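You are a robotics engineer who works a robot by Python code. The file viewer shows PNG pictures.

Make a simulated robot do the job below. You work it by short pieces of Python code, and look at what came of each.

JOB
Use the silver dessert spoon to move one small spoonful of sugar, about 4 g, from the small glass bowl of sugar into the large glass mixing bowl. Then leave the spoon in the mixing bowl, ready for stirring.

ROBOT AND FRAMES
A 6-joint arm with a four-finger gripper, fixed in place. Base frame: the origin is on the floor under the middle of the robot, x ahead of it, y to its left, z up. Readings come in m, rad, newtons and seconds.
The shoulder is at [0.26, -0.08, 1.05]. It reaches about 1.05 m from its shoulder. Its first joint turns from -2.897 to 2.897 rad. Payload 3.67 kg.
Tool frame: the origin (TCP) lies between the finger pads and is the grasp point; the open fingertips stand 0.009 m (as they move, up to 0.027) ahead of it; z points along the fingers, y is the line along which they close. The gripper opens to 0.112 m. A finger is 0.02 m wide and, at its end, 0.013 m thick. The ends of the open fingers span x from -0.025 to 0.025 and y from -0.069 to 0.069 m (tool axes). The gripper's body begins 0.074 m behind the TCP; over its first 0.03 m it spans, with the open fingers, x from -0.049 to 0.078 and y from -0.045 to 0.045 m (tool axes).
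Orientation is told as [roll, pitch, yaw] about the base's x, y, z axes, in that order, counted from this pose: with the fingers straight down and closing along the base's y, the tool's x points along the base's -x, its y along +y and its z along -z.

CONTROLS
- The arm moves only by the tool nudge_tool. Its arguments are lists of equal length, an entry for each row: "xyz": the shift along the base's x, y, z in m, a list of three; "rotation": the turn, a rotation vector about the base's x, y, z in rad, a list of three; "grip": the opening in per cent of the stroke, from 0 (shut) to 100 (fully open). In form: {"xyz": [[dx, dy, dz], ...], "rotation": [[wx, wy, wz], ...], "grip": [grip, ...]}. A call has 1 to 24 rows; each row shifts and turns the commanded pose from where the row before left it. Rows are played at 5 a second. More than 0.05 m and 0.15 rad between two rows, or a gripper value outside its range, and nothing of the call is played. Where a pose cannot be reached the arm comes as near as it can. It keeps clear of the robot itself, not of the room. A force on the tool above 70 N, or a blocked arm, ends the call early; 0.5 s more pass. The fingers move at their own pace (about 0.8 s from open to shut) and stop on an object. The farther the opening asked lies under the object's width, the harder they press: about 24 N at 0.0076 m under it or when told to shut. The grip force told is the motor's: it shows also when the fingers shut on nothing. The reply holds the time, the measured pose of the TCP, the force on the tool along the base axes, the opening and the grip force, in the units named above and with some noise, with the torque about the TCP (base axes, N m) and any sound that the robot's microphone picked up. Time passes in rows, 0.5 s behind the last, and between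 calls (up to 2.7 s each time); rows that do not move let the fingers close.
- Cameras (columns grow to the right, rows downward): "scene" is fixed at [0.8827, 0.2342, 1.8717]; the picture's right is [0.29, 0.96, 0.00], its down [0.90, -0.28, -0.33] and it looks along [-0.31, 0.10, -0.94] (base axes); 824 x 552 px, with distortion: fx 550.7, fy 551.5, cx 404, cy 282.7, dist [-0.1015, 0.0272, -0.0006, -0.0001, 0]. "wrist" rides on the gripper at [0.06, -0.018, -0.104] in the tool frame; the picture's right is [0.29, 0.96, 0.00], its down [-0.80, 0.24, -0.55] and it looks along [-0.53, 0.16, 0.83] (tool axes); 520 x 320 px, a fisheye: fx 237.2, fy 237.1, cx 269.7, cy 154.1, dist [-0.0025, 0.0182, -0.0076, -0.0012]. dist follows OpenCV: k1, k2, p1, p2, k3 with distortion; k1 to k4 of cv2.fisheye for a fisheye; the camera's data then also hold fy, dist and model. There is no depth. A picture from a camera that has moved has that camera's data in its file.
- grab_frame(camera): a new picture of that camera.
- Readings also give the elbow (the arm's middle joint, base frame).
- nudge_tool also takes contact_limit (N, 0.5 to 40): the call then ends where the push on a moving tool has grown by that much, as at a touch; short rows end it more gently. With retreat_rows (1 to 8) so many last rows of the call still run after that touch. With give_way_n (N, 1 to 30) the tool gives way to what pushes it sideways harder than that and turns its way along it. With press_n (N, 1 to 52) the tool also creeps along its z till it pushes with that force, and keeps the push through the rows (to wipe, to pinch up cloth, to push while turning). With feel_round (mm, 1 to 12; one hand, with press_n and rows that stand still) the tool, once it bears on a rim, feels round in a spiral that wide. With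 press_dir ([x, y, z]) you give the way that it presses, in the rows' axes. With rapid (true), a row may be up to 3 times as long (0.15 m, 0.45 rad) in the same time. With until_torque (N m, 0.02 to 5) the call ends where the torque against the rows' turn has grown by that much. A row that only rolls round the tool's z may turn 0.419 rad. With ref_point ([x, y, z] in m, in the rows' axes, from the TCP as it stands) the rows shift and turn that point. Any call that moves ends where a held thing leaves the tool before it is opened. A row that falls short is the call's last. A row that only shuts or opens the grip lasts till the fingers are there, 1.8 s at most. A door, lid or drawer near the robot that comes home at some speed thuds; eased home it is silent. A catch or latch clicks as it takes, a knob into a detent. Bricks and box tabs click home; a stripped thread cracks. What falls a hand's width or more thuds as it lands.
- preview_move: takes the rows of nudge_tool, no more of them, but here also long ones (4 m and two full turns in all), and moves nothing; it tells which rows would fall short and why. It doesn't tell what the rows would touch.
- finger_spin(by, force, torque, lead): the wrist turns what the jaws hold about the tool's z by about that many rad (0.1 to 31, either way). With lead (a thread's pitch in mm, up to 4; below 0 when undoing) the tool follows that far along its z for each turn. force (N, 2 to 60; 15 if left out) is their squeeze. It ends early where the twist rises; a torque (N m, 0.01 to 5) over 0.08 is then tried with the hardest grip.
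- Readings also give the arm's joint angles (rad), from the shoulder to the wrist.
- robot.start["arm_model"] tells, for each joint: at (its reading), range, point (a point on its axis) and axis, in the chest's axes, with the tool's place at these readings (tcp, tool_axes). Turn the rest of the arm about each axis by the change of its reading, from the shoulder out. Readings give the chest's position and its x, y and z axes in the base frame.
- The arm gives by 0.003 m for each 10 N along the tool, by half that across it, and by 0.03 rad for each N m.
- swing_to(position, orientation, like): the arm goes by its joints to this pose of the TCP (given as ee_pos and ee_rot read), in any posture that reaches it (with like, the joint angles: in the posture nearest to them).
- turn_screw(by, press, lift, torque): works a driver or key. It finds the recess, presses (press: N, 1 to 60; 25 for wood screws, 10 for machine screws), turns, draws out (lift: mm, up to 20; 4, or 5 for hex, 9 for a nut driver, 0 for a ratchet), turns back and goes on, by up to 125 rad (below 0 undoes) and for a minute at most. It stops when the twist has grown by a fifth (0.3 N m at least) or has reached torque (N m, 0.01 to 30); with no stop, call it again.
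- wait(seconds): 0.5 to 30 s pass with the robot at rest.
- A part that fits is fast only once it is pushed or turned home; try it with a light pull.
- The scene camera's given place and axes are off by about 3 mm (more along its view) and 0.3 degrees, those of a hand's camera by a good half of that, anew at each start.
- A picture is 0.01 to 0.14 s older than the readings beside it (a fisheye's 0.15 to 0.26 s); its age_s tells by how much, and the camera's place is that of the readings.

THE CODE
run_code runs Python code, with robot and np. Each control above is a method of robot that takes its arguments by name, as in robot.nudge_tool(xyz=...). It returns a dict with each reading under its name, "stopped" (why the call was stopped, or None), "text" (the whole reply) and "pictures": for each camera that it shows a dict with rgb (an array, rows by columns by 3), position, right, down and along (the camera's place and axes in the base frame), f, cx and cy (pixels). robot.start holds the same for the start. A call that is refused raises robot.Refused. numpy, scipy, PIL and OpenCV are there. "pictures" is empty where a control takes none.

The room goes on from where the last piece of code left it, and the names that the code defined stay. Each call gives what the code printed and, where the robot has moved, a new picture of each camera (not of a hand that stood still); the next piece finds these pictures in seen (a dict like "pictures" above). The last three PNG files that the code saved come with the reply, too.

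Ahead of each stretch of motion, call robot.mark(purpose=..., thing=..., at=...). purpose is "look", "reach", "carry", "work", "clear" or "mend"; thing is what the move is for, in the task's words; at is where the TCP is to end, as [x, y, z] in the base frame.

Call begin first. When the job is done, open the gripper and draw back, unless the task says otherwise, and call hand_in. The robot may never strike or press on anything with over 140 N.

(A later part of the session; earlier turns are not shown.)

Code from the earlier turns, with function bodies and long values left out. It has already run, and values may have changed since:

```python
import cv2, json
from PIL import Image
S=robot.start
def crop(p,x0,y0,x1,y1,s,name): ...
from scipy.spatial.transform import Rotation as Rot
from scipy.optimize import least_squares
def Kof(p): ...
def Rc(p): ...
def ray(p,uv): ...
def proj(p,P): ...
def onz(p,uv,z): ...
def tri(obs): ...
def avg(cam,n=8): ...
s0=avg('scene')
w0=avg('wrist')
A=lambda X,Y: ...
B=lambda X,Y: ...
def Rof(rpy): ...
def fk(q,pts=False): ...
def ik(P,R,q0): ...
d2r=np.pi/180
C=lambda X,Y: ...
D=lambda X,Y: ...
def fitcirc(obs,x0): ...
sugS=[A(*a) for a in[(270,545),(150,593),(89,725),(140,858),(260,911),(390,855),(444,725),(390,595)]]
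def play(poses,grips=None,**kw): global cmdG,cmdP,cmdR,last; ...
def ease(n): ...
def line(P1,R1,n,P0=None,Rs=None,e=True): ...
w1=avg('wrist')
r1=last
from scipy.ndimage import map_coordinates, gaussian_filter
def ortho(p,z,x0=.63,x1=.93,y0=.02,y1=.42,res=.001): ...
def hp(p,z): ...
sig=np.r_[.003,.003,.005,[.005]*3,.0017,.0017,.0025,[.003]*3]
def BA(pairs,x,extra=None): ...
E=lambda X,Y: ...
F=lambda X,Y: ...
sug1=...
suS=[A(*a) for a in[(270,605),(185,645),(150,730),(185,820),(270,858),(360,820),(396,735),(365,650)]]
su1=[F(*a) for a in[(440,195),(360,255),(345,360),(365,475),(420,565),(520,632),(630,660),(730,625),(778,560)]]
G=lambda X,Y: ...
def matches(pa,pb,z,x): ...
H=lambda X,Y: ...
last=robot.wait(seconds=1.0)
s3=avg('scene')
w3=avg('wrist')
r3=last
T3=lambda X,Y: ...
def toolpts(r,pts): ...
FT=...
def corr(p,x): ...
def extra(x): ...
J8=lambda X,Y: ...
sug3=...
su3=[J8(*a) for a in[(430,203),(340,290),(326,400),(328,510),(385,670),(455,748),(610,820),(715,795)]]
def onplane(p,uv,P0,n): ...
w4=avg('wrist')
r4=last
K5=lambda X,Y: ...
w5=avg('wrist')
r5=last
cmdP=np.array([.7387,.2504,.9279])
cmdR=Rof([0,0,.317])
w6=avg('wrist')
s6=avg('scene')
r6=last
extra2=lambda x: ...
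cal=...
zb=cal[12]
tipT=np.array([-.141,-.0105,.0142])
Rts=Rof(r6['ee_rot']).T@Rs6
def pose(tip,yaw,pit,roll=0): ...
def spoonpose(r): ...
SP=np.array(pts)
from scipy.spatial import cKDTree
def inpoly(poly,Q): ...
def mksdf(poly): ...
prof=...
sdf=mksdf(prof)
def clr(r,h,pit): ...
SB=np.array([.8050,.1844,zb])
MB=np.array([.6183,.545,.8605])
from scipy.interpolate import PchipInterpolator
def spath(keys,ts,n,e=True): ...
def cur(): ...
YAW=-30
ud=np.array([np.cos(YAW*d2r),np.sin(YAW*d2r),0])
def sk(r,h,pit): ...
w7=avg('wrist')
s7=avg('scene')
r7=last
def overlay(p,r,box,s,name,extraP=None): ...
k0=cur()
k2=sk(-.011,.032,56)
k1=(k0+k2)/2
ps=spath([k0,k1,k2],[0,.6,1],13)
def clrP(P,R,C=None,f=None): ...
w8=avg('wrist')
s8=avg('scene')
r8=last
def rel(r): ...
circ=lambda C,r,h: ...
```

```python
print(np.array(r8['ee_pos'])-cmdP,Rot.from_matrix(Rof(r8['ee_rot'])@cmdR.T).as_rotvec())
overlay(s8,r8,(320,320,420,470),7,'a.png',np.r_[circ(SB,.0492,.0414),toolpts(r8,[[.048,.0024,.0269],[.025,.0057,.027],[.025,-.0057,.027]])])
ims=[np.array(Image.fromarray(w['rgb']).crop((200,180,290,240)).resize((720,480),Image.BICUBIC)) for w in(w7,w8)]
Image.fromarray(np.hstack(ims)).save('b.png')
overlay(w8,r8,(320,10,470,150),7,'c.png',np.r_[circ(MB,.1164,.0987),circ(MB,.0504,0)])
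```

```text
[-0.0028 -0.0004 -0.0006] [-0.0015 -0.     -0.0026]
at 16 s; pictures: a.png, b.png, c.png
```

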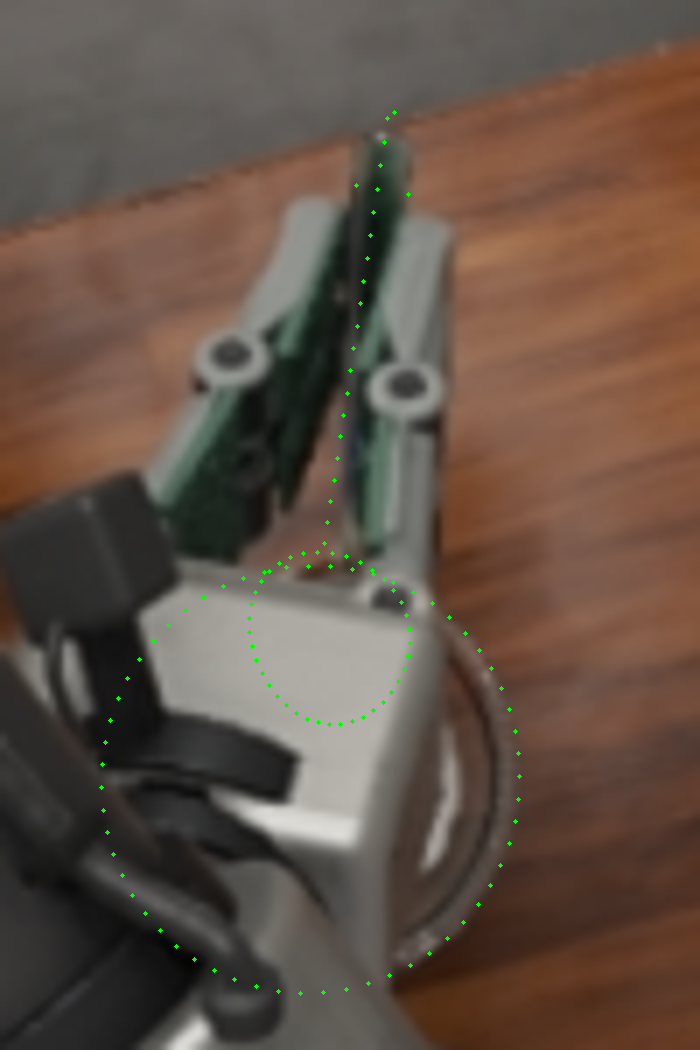

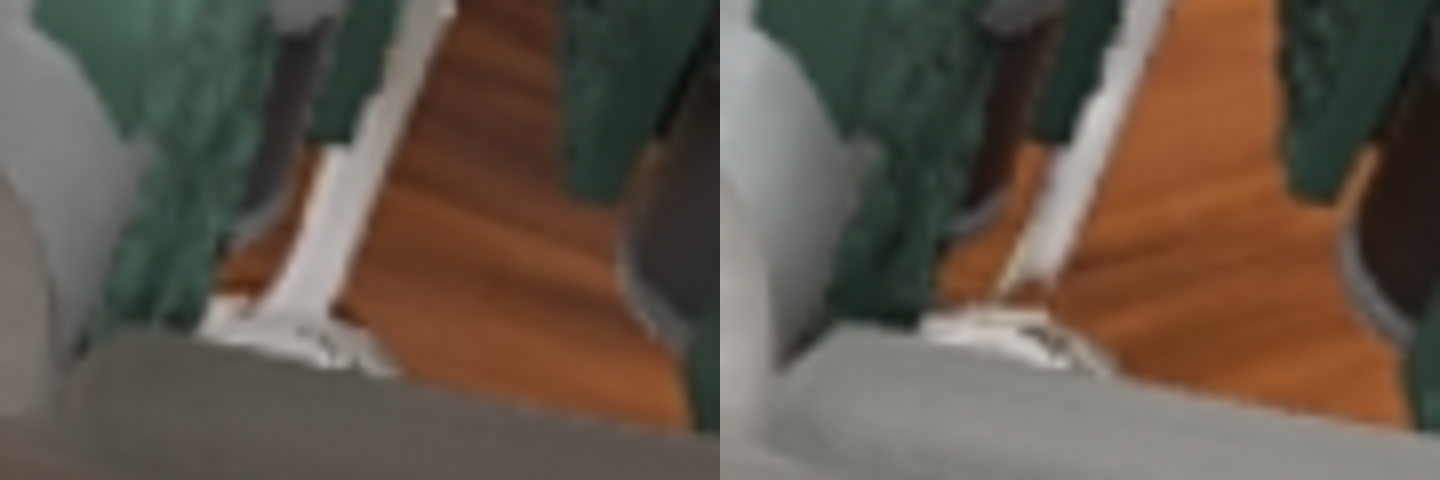

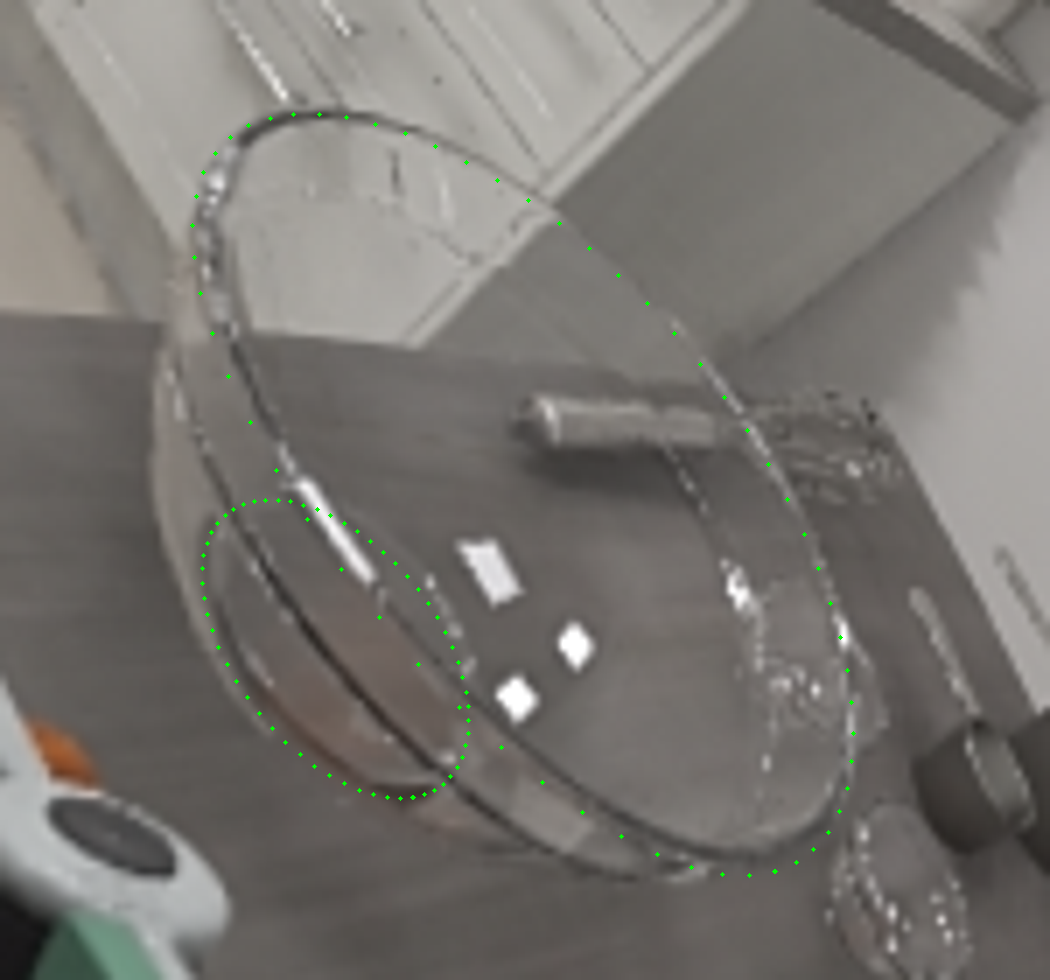

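```python
m8=matches(s0,w8,zb,cal);m7=matches(s3,w7,zb,cal)
o=[ortho(corr(p,cal),zb,.62,.86,-.15,.43,.0005) for p in(s3,w8)]
Image.fromarray(np.vstack(o)).save('a.png')
o=[ortho(corr(p,cal),.856,.45,1.1,.40,1.05,.001) for p in(s3,w8)]
Image.fromarray(np.hstack(o)).save('b.png')
crop(s8,330,330,400,420,12,'c.png')
print(s8['age_s'],w8['age_s'])
for r in(S,r1,r3,r6,r7,r8):
    p,R=fk(r['joint angles']);print(p-r['ee_pos'],Rot.from_matrix(R@Rof(r['ee_rot']).T).as_rotvec())
for w,r in((w0,S),(w1,r1),(w3,r3),(w6,r6),(w7,r7),(w8,r8)):
    print((w['position']-r['ee_pos'])@Rof(r['ee_rot']),w['along']@Rof(r['ee_rot']))
```

```text
[-3.3   0.28  0.13  1.26 -0.45 -0.45 -0.51  0.14] 0.96
[-1.62  0.43 -0.01 -0.42 -0.57  0.03 -0.01  0.04] 0.95
0.063 0.207
[-0.0007  0.0003  0.0003] [ 0.0005 -0.0018  0.0009]
[-0.0016  0.0002  0.002 ] [ 0.0015 -0.003  -0.0021]
[-0.0007  0.      0.0019] [ 0.0025 -0.0013 -0.0021]
[-0.0008 -0.0006  0.0008] [-0.0006 -0.0005 -0.0014]
[-0.0003  0.0009  0.002 ] [ 0.0028 -0.0032 -0.0008]
[ 0.0009 -0.0009  0.0019] [-0.0007 -0.0007  0.0018]
[ 0.0589 -0.0195 -0.104 ] [-0.5302  0.1611  0.8325]
[ 0.0606 -0.0179 -0.1032] [-0.5318  0.159   0.8318]
[ 0.0603 -0.0188 -0.1031] [-0.5307  0.1603  0.8322]
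[ 0.0596 -0.0182 -0.1048] [-0.5327  0.16    0.831 ]
[ 0.0602 -0.0183 -0.1039] [-0.5319  0.1598  0.8317]
[ 0.0594 -0.0181 -0.1051] [-0.5289  0.1582  0.8338]
at 16 s; pictures: a.png, b.png, c.png
```

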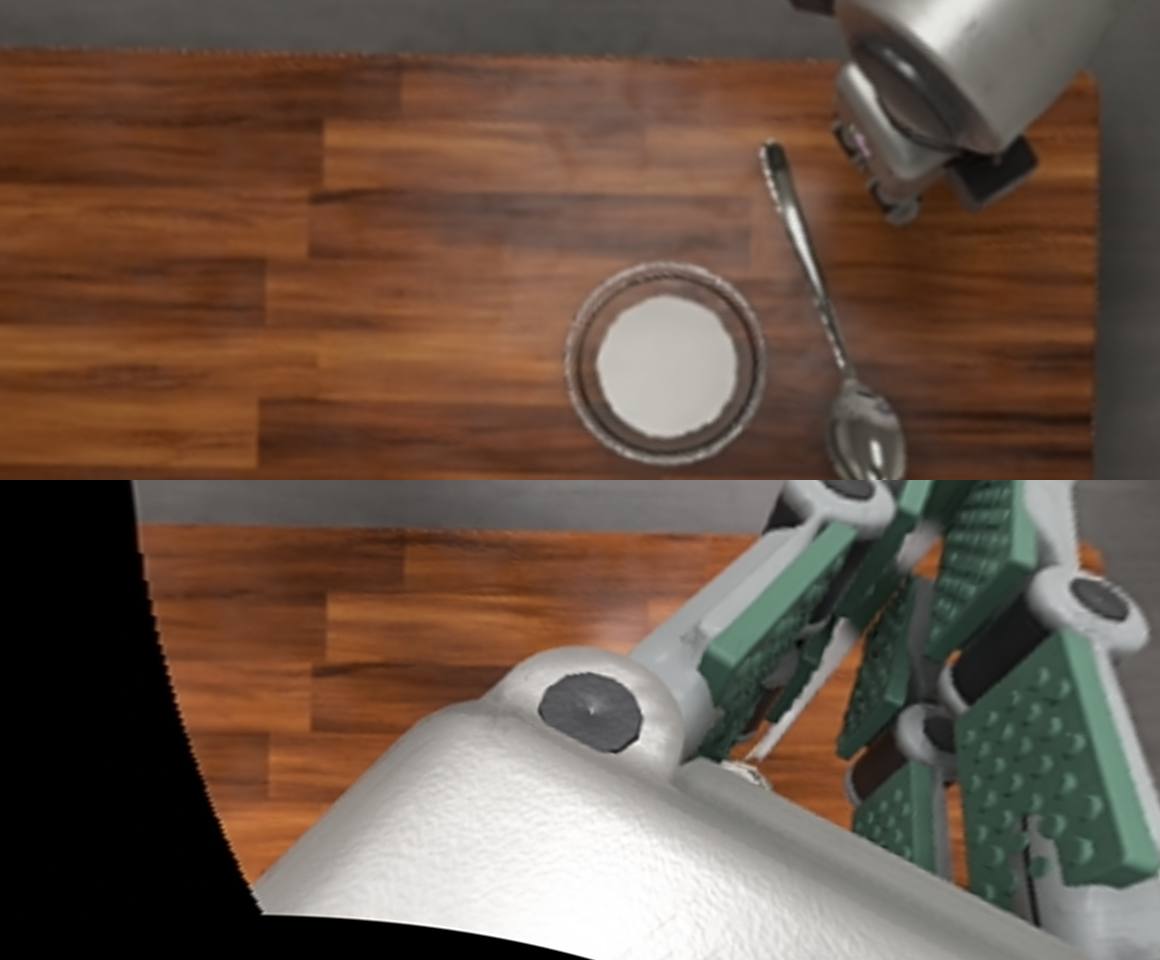

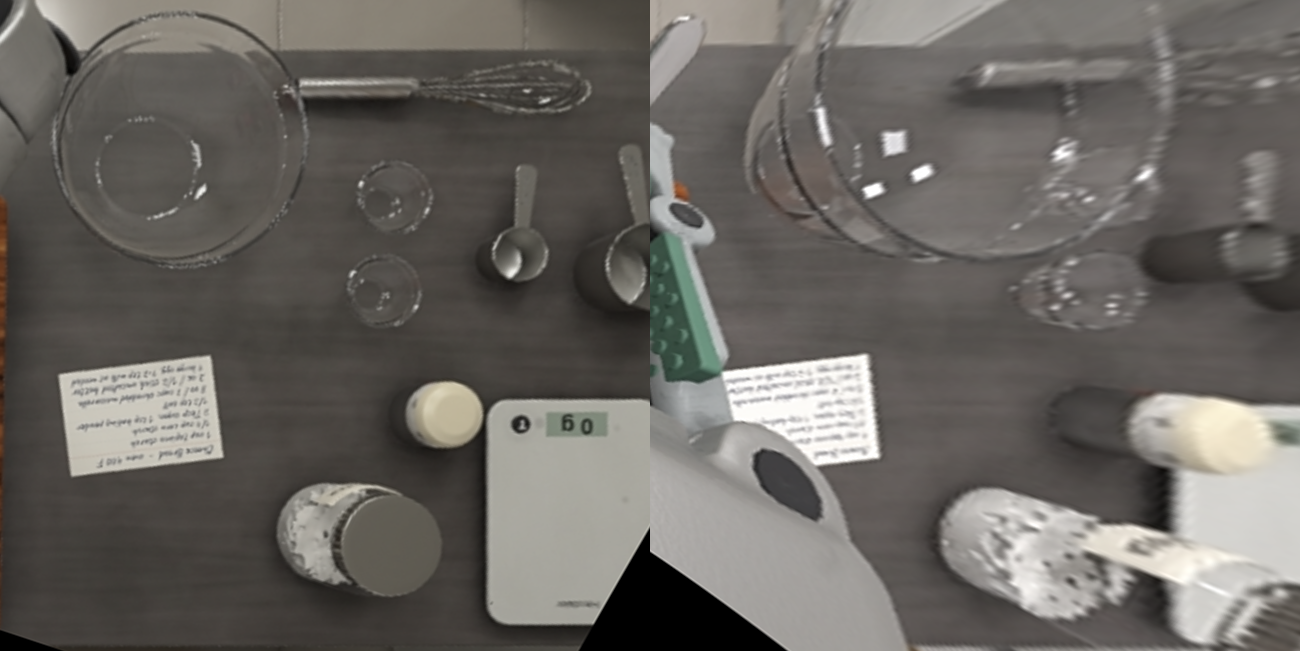

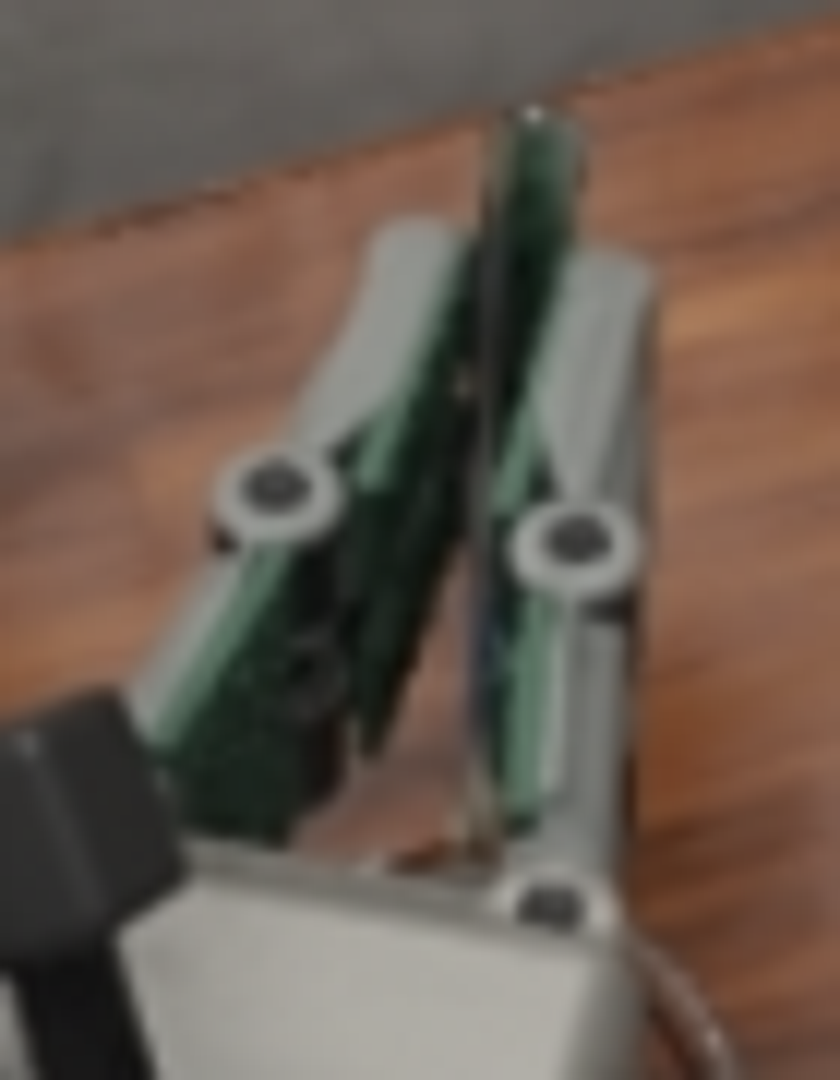

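```python
def patch(pa,pb,z,box,res,sg=1.5,mask=None):
    qa,qb=corr(pa,cal),corr(pb,cal)
    a,b=[ortho(q,z,*box,res).astype(float).mean(2) for q in(qa,qb)]
    a,b=[gaussian_filter(x,sg)-gaussian_filter(x,sg*5) for x in(a,b)];m=14
    r=cv2.matchTemplate(b.astype('f'),a[m:-m,m:-m].astype('f'),cv2.TM_CCOEFF_NORMED);u,v=np.unravel_index(r[1:-1,1:-1].argmax(),(2*m-1,2*m-1));u+=1;v+=1
    du=u-m+(r[u+1,v]-r[u-1,v])/2/(2*r[u,v]-r[u-1,v]-r[u+1,v]);dv=v-m+(r[u,v+1]-r[u,v-1])/2/(2*r[u,v]-r[u,v-1]-r[u,v+1])
    Pc=np.array([(box[0]+box[1])/2,(box[2]+box[3])/2,z]);print(box,round(r.max(),2),round(du*res,4),round(dv*res,4))
    return proj(qa,Pc),proj(qb,Pc+[du*res,dv*res,0])
o=[ortho(corr(p,cal),0,-1.3,.6,-.3,1.5,.004) for p in(s8,w8,w0)]
Image.fromarray(np.hstack(o)).save('a.png')
o=[ortho(corr(p,cal),.856,.76,.98,.40,.68,.0007) for p in(s8,w8,w0,w1)]
Image.fromarray(np.hstack(o)).save('b.png')
```

```text
at 16 s; pictures: a.png, b.png
```

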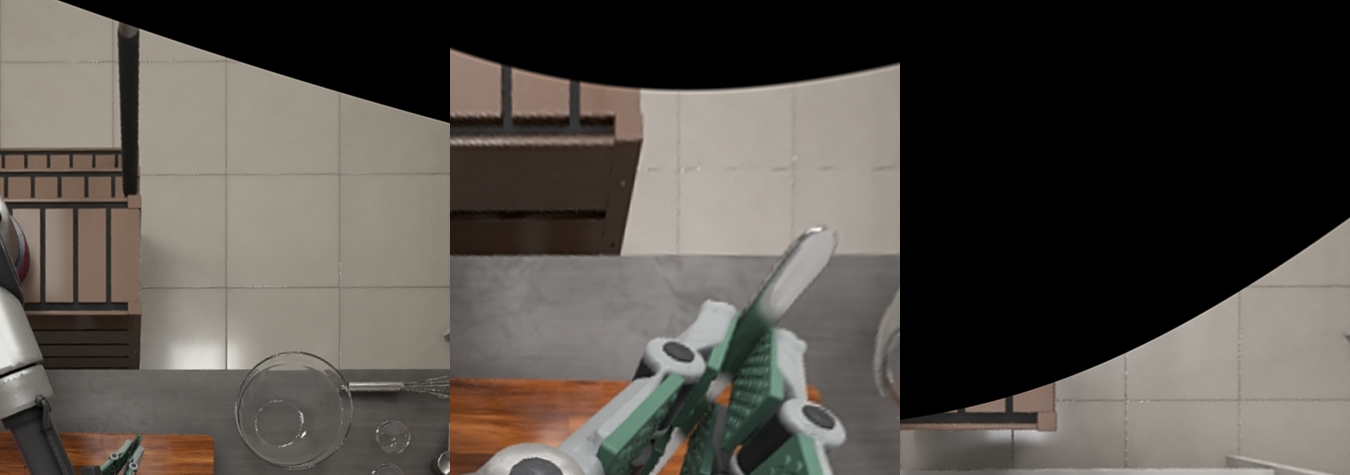

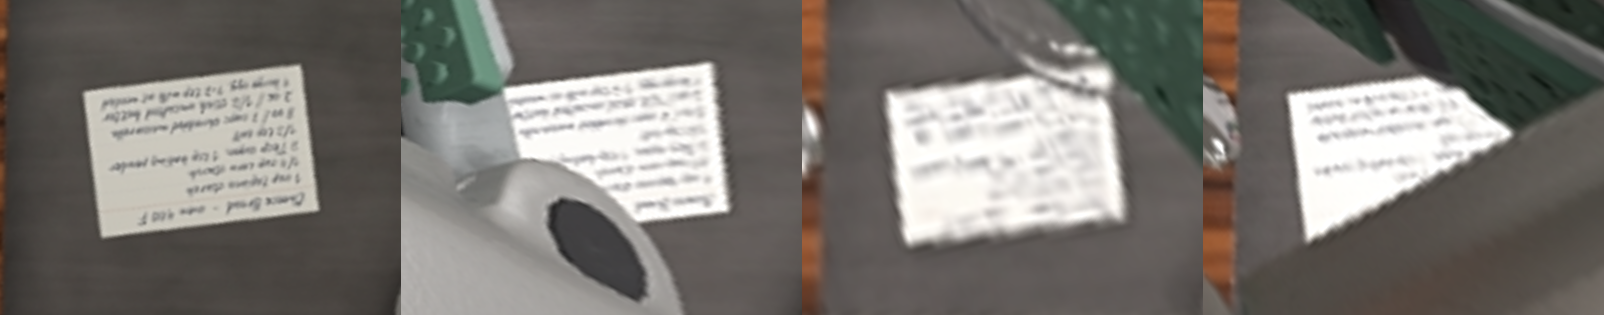

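```python
op=lambda p,X,Y:proj(corr(p,cal),[.76+(Y-.5)*.0007,.40+(X-.5)*.0007,.856])
of=lambda p,X,Y:proj(corr(p,cal),[-1.3+(Y-.5)*.004,-.3+(X-.5)*.004,0])
PAP=[(w8,op(s8,301,65),op(w8,310,63.5)),(w8,op(s8,319,210),op(w8,328,210.5)),(w0,op(s8,83,92),op(w0,84,92)),(w0,op(s8,101,237),op(w0,104,244)),(w0,op(s8,319,210),op(w0,325,218)),(w1,op(s8,83,92),op(w1,85,94))]
FL=[(w8,of(s8,226,174),of(w8,229,169.5)),(w8,of(s8,340,174),of(w8,344,168.5)),(w0,of(s8,340,287.5),of(w0,340,286))]
MM=[(w,matches(s,w,zb,cal)) for s,w in((s0,w0),(s0,w1),(s0,w3),(s3,w4),(s3,w5),(s3,w6))]+[(w7,m7),(w8,m8)]
VW=[w0,w1,w3,w4,w5,w6,w7,w8]
for i,w in enumerate(VW): w['vid']=i
calA=cal.copy();cal=np.r_[cal[:48],np.zeros(18),.857]
camT=np.array([.06,-.0183,-.104]);camR=np.mean([Rof(r['ee_rot']).T@Rc(w) for w,r in((w0,S),(w1,r1),(w3,r3),(w4,r4),(w5,r5),(w6,r6),(w7,r7),(w8,r8))],0);u_,_,v_=np.linalg.svd(camR);camR=u_@v_
def truetool(w,x):
    c=corr(w,x);Rm=camR@Rot.from_rotvec(x[9:12]).as_matrix();Tm=camT+camR@x[6:9]
    R=Rc(c)@Rm.T;return c['position']-R@Tm,R
Q12=lambda X,Y:np.array([330+X/12-.5,330+Y/12-.5])
def fB(x):
    c=corr(s0,x);out=[x[:12]/sig,x[13:15]/.003,[(x[15]-.009)/.0007,(x[16]-.026)/.002,(x[17]-.027)/.0007],(x[18:66].reshape(-1,6)/np.r_[[.0015]*3,[.003]*3]).ravel()]
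    for w,r,k,L in FT:
        L=np.array(L);P,R=truetool(w,x)
        out.append(((proj(corr(w,x),P+np.c_[L[:,0],L[:,1]*r['grip_width']/2,np.full(len(L),x[15+k])]@R.T)-(L[:,2:]/3-.5))/1.5).ravel())
    for w,m in MM: out.append(((proj(corr(w,x),onz(c,m[:,0],x[12]))-m[:,1])/.8).ravel())
    for w,a,b in PAP: out.append((proj(corr(w,x),onz(c,a,x[66]))-b)/.5)
    for w,a,b in FL: out.append((proj(corr(w,x),onz(c,a,0))-b)/.5)
    P,R=truetool(w5,x);out.append([(P[2]-x[17]-x[12])/.0005])
    P,R=truetool(w8,x);out.append(((proj(c,P+np.array([[.048,.0024,.0255],[.025,-.0057,x[17]],[.025,.0057,x[17]]])@R.T)-[Q12(538,104),Q12(478,232),Q12(578,250)])/.8).ravel())
    return np.concatenate(out)
rb=least_squares(fB,cal,x_scale=.001);cal=rb.x;print(cal[:18],cal[66],np.sqrt(np.mean(rb.fun**2)))
for w,r in zip(VW,(S,r1,r3,r4,r5,r6,r7,r8)):
    P,R=truetool(w,cal);print(P-r['ee_pos'],Rot.from_matrix(R@Rof(r['ee_rot']).T).as_rotvec())
def derived(x):
    c=corr(s0,x);P6,R6=truetool(w6,x);t=(onz(c,A(680,866),x[12]+.015)-P6)@R6
    b=onz(c,sugS,x[12]+.0414).mean(0);b[2]=x[12];P,R=truetool(w8,x);d=P+R@t-b
    return np.r_[t,b,d@ud,d@np.array([-ud[1],ud[0],0]),d[2]]
dd=derived(cal);Jd=np.array([(derived(cal+np.eye(67)[i]*1e-4)-dd)/1e-4 for i in range(67)]).T
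print(dd,'\n',np.sqrt(np.diag(Jd@np.linalg.inv(rb.jac.T@rb.jac)@Jd.T)))
cs,c0,c1,c3=[corr(p,cal) for p in(s0,w0,w1,w3)]
print(fitcirc([(cs,sugS),(c1,sug1[:-1]),(c3,sug3[:-3])],[.8,.19,.94,.05]),fitcirc([(cs,suS),(c1,su1),(c3,su3)],[.8,.19,.92,.035]))
print(tri([(cs,A(949,586)),(c0,D(920,657)),(c1,E(255,988))]))
```

```text
[ 0.09 -0.08  0.14 -0.09  0.32 -0.03 -0.18  0.15] 0.89
[-0.01  0.15  0.    0.03 -0.17  0.17 -0.07  0.04] 0.94
[ 0.01  0.08 -0.2  -0.2   0.32  0.58 -0.09  0.02] 0.88
[ 0.04 -0.   -0.17  0.14 -0.68 -0.54 -0.01  0.  ] 0.85
[ 0.05  0.04  0.04 -0.59 -1.22 -0.7   0.02  0.21] 0.88
[ 1.01  1.28  0.2   0.07 -0.94  0.59 -0.04  0.26] 0.9
[-0.0025  0.0042  0.0044 -0.0021 -0.0007  0.0042 -0.001   0.0004  0.0013 -0.0029  0.0008 -0.0014  0.8988  0.0013  0.0005  0.0084  0.0252  0.0273] 0.8589530276190831 0.39551447238692516
[ 0.0011  0.     -0.0001] [0.0024 0.0017 0.0005]
[-0.0003  0.     -0.0014] [-0.0001 -0.0002  0.0002]
[-0.     -0.0001 -0.0009] [ 0.0003 -0.0001 -0.0026]
[-0.0011 -0.0012  0.0007] [-0.      0.001   0.0011]
[-0.002  -0.0006 -0.001 ] [ 0.0017 -0.0014  0.0033]
[-0.0002 -0.0005  0.0001] [ 0.0008 -0.0005 -0.0003]
[ 0.0008  0.0001 -0.    ] [ 0.0011 -0.0009 -0.0004]
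[ 0.0028 -0.001   0.0003] [-0.0004 -0.0005  0.0032]
[-0.14   -0.0108  0.0134  0.8042  0.185   0.8988 -0.009  -0.0019  0.0326] 
 [0.0007 0.0004 0.0008 0.0007 0.0007 0.0009 0.0005 0.0004 0.0007]
(array([0.8048, 0.1853, 0.9396, 0.0491]), np.float64(0.0063523764688137516)) (array([0.8042, 0.1845, 0.9143, 0.0344]), np.float64(0.0014425428617668157))
(array([0.8215, 0.381 , 0.9137]), [array([ 0.6, -0.6]), array([ 0.2, -0.2]), array([-1.3, -0.1])])
at 16 s; pictures: none, as the robot has not moved
```

```python
vd=np.array([-ud[1],ud[0],0])
keys=np.array([(-.009,.032,56),(-.0075,.019,56),(-.005,.009,55),(0,.0062,51),(.005,.0062,45),(.011,.007,39),(.017,.008,34),(.023,.0095,30),(.027,.013,26),(.030,.020,21),(.032,.028,16),(.033,.038,10),(.033,.050,4),(.033,.058,0)])
print([round(clr(*k),4) for k in keys])
ts=np.r_[0,np.cumsum(np.sqrt((np.diff(keys[:,:2],axis=0)**2).sum(1)+(np.diff(keys[:,2])*d2r*.1)**2))]
f=PchipInterpolator(ts,keys);kk=f(np.linspace(0,ts[-1],25)[1:])
def skc(r,h,pit):
    k=sk(r-np.interp(pit,[20,56],[0,.002]),h,pit);k[:3]+=vd*.002;return k
ps=[pose(skc(*k)[:3],YAW,k[2]) for k in kk]
robot.mark(purpose='work',thing='sugar in the small glass bowl',at=ps[-1][0].round(4).tolist())
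play(ps,contact_limit=3.5)
w9=avg('wrist');s9=avg('scene');r9=last;print(rel(r9))
crop(s9,320,380,420,480,10,'a.png');crop(w9,150,20,390,240,5,'b.png')
```

```text
[np.float64(0.0104), np.float64(0.0054), np.float64(0.0043), np.float64(0.0022), np.float64(0.0018), np.float64(0.0021), np.float64(0.0023), np.float64(0.0029), np.float64(0.0034), np.float64(0.0042), np.float64(0.0056), np.float64(0.0074), np.float64(0.011), np.float64(0.0131)]
clock: 21.7
ee_pos: [0.7101, 0.2398, 0.9713]
ee_rot: [0.003, 0.01, -0.443]
force: [-0.3, 0.8, -0.6]
wrist_torque: [0.03, 0.06, 0.0]
grip_width: 0.0113
grasp_force: 23.3
joint angles: [-0.74, 0.466, 0.0, 1.77, 0.012, 0.906, 1.175]
elbow: [0.4255, 0.0731, 1.4106]
joints allow a turn about the tool's z of: [1.745, -4.189]
chest position: [0.2625, -0.0002, 1.0493]
chest axes: [[1.0, 0.0, -0.0015], [0.0, 1.0, -0.0006], [0.0015, 0.0006, 1.0]]
(array([0.0313, 0.0014, 0.0573]), array([  0.1529,   0.2422, -29.9831]))
at 23 s; pictures: scene, wrist, a.png, b.png
```

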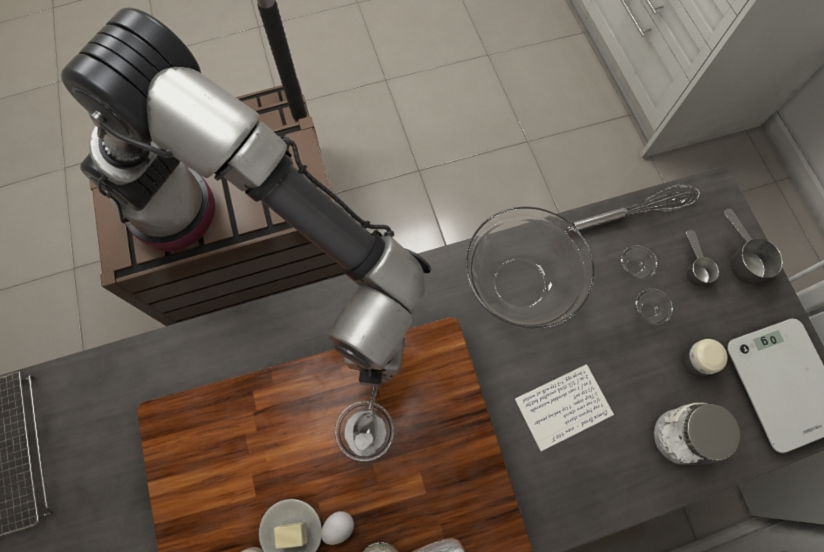

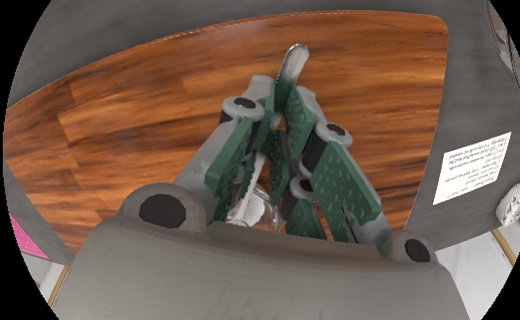

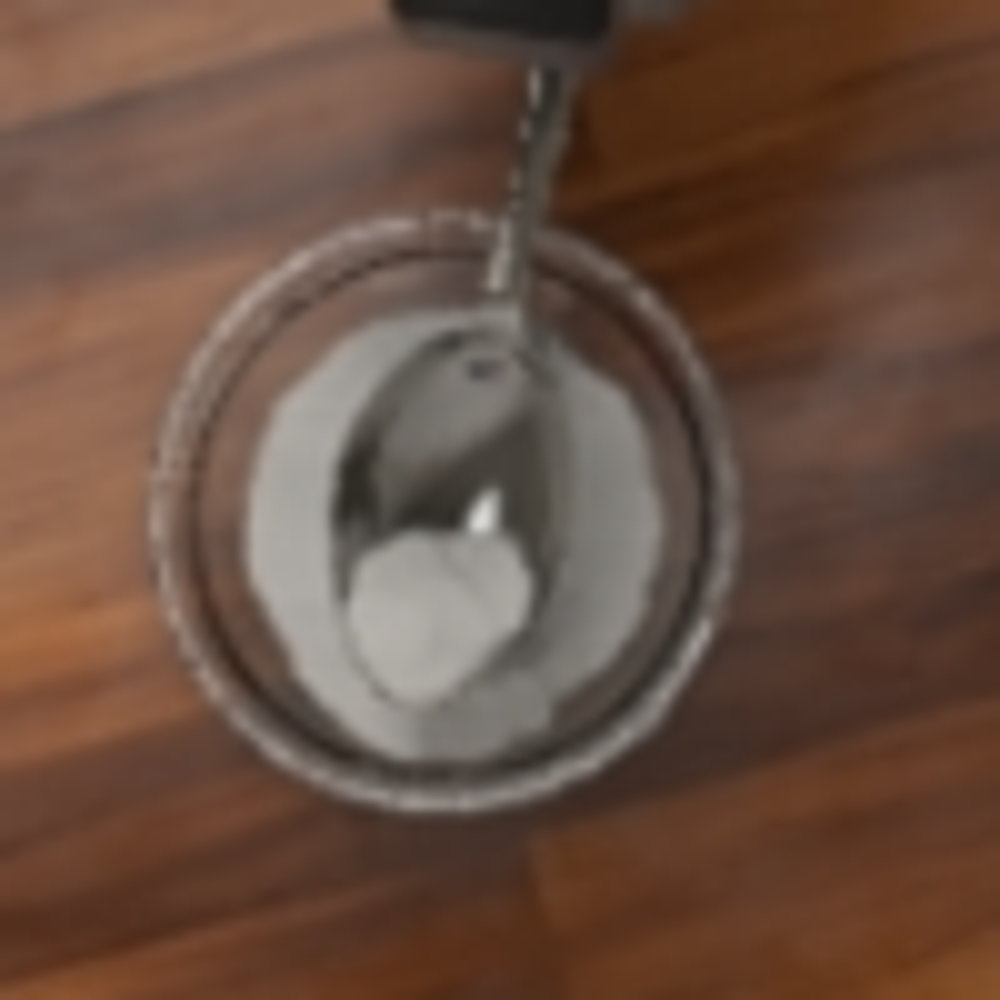

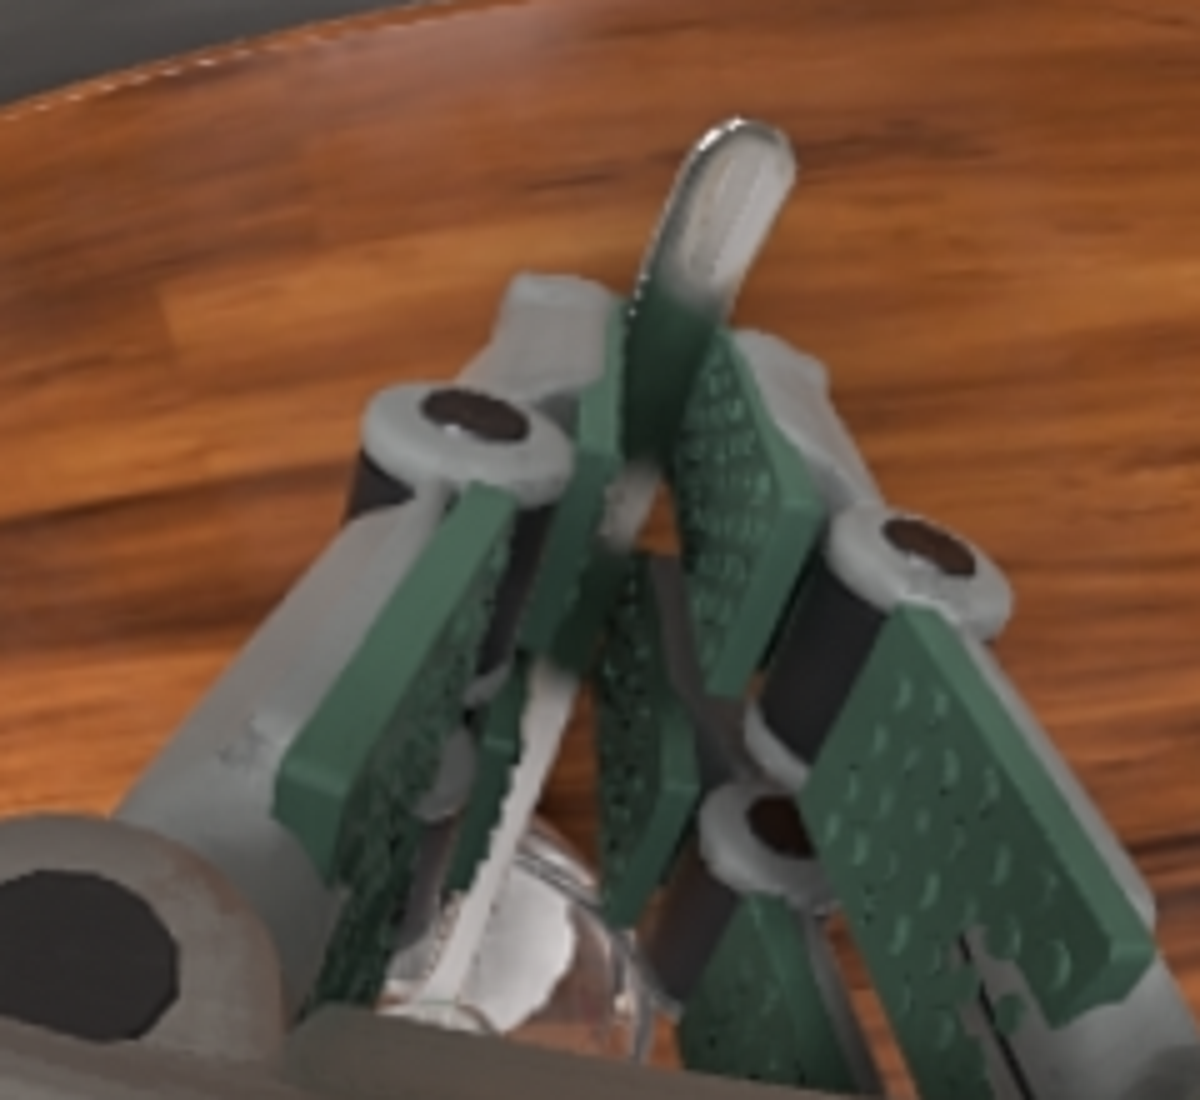

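```python
s9=avg('scene',24);w9=avg('wrist',12)
def enh(p,box,s,lo,hi):
    im=np.array(Image.fromarray(p['rgb']).crop(box).resize(((box[2]-box[0])*s,(box[3]-box[1])*s),Image.LANCZOS)).astype(float)
    return np.clip((im-lo)/(hi-lo)*255,0,255).astype('uint8')
Image.fromarray(np.hstack([enh(s9,(338,405,392,462),14,80,190),enh(s0,(338,405,392,462),14,170,220)])).save('a.png')
Image.fromarray(enh(w9,(215,175,290,240),12,40,230)).save('b.png')
def spoonview(p,r,dz=-.004,res=.0001):
    t,e=spoonpose(r);Rs=Rot.from_euler('xyz',e*d2r).as_matrix()
    X,Y=np.meshgrid(np.arange(-.075,.01,res),np.arange(-.03,.03,res),indexing='ij')
    uv=proj(corr(p,cal),np.c_[X.ravel(),Y.ravel(),np.full(X.size,dz)]@Rs.T+t).astype('f')
    o=cv2.remap(p['rgb'],uv[:,0].reshape(X.shape),uv[:,1].reshape(X.shape),cv2.INTER_CUBIC)
    for i in range(50,o.shape[0],100):
        for j in range(0,o.shape[1],100): cv2.circle(o,(j,i),2,(0,255,0),-1)
    return o
Image.fromarray(np.hstack([spoonview(s9,r9),spoonview(s6,r6)])).save('c.png')
```

```text
at 23 s; pictures: a.png, b.png, c.png
```

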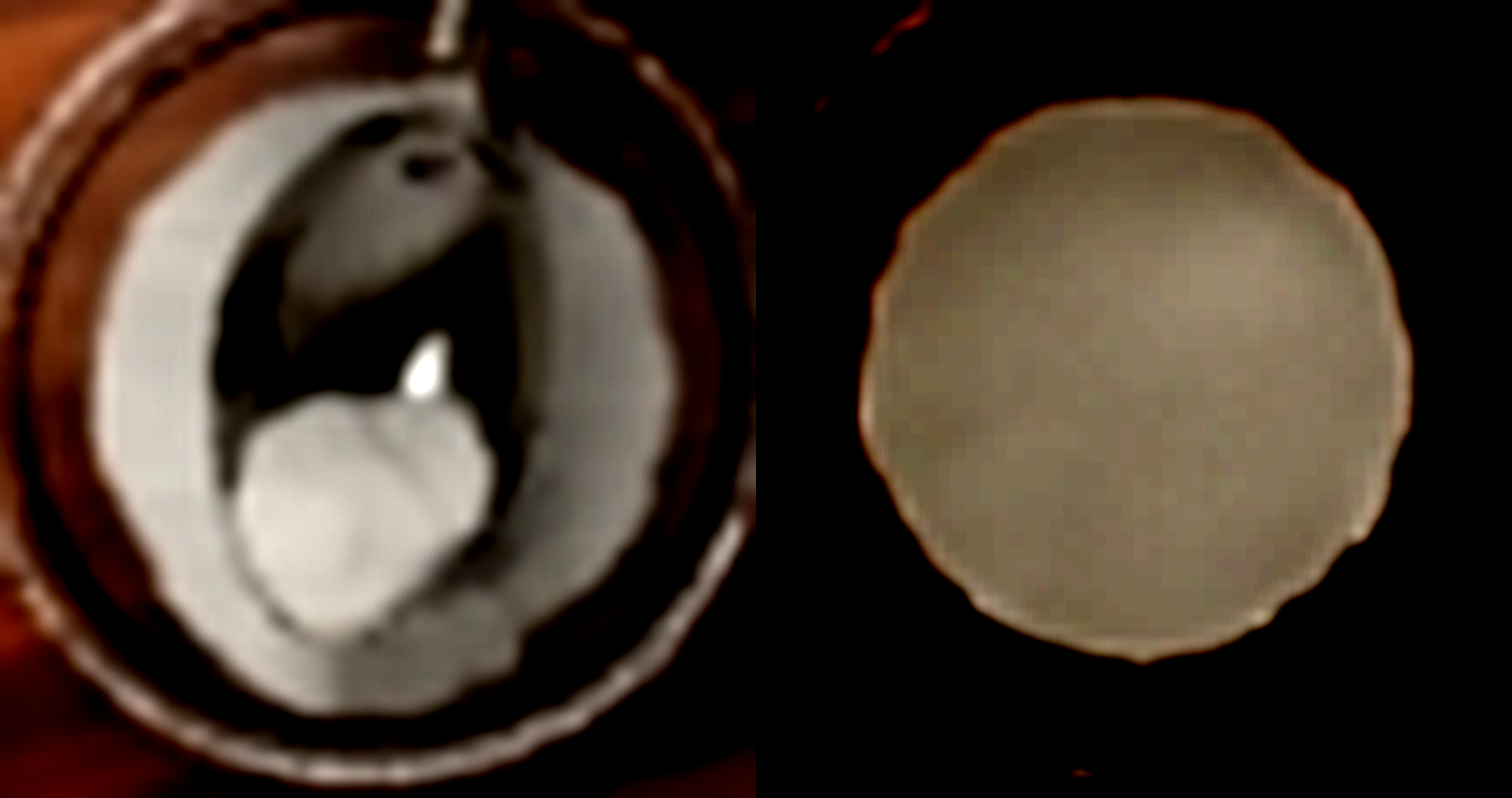

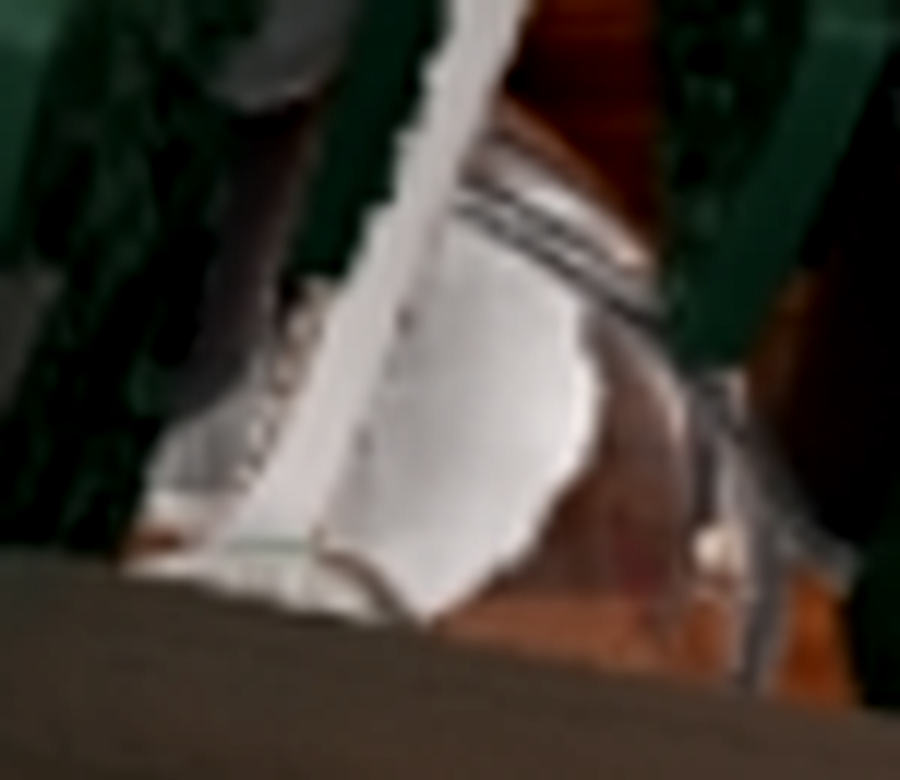

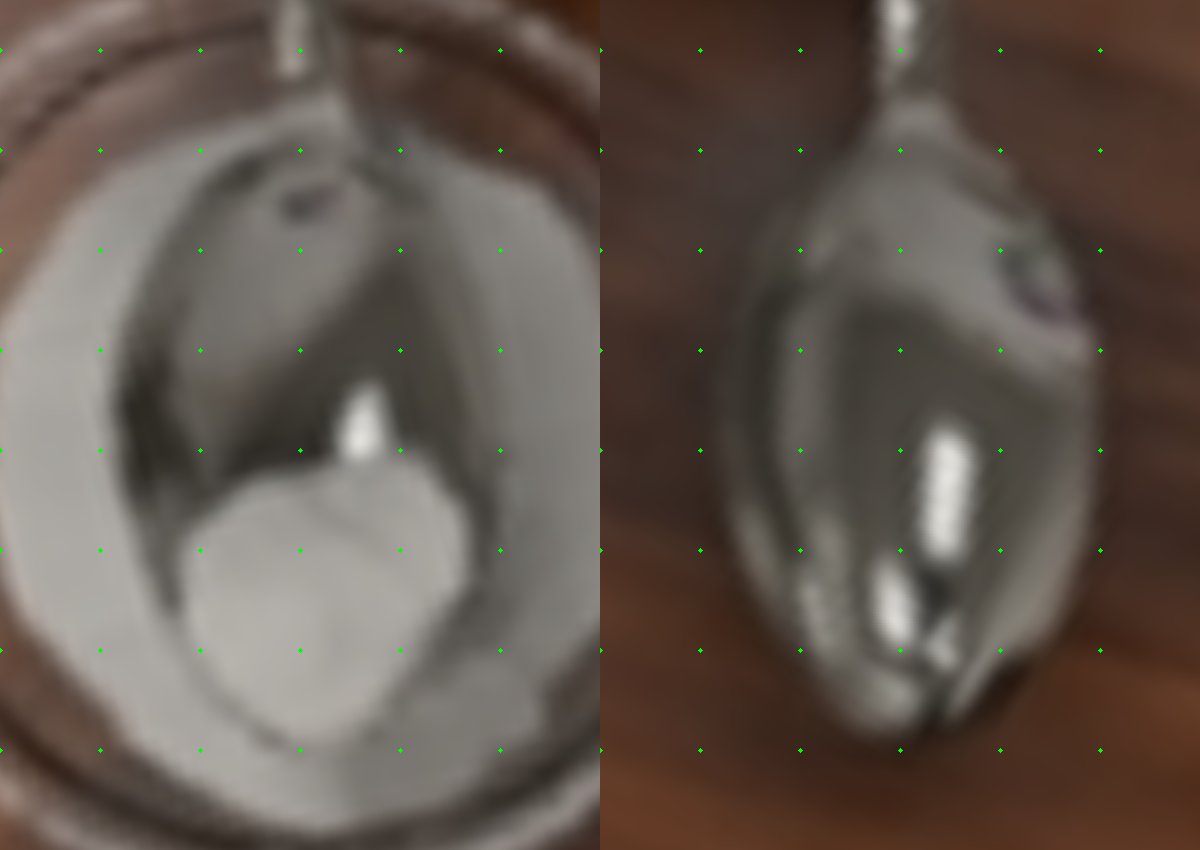

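```python
import importlib.util,os
print([m for m in('numba','torch','jax') if importlib.util.find_spec(m)],os.cpu_count())
def planeview(p,t,yaw,res=.0001):
    Rs=Rot.from_euler('z',yaw).as_matrix()
    X,Y=np.meshgrid(np.arange(-.075,.01,res),np.arange(-.025,.025,res),indexing='ij')
    uv=proj(corr(p,cal),np.c_[X.ravel(),Y.ravel(),np.zeros(X.size)]@Rs.T+t).astype('f')
    o=cv2.remap(p['rgb'],uv[:,0].reshape(X.shape),uv[:,1].reshape(X.shape),cv2.INTER_CUBIC)
    for i in range(50,o.shape[0],100):
        for j in range(50,o.shape[1],100): cv2.circle(o,(j,i),2,(0,255,0),-1)
    return o
t=np.array([.8215,.381,.9137])
Image.fromarray(np.hstack([planeview(p,t,.545) for p in(s0,w1,w0)])).save('a.png')
t=onz(cs,A(703,852),.9137)
Image.fromarray(np.hstack([planeview(p,t,.285) for p in(s3,w3,w4)])).save('b.png')
```

```text
[] 2
at 23 s; pictures: a.png, b.png
```

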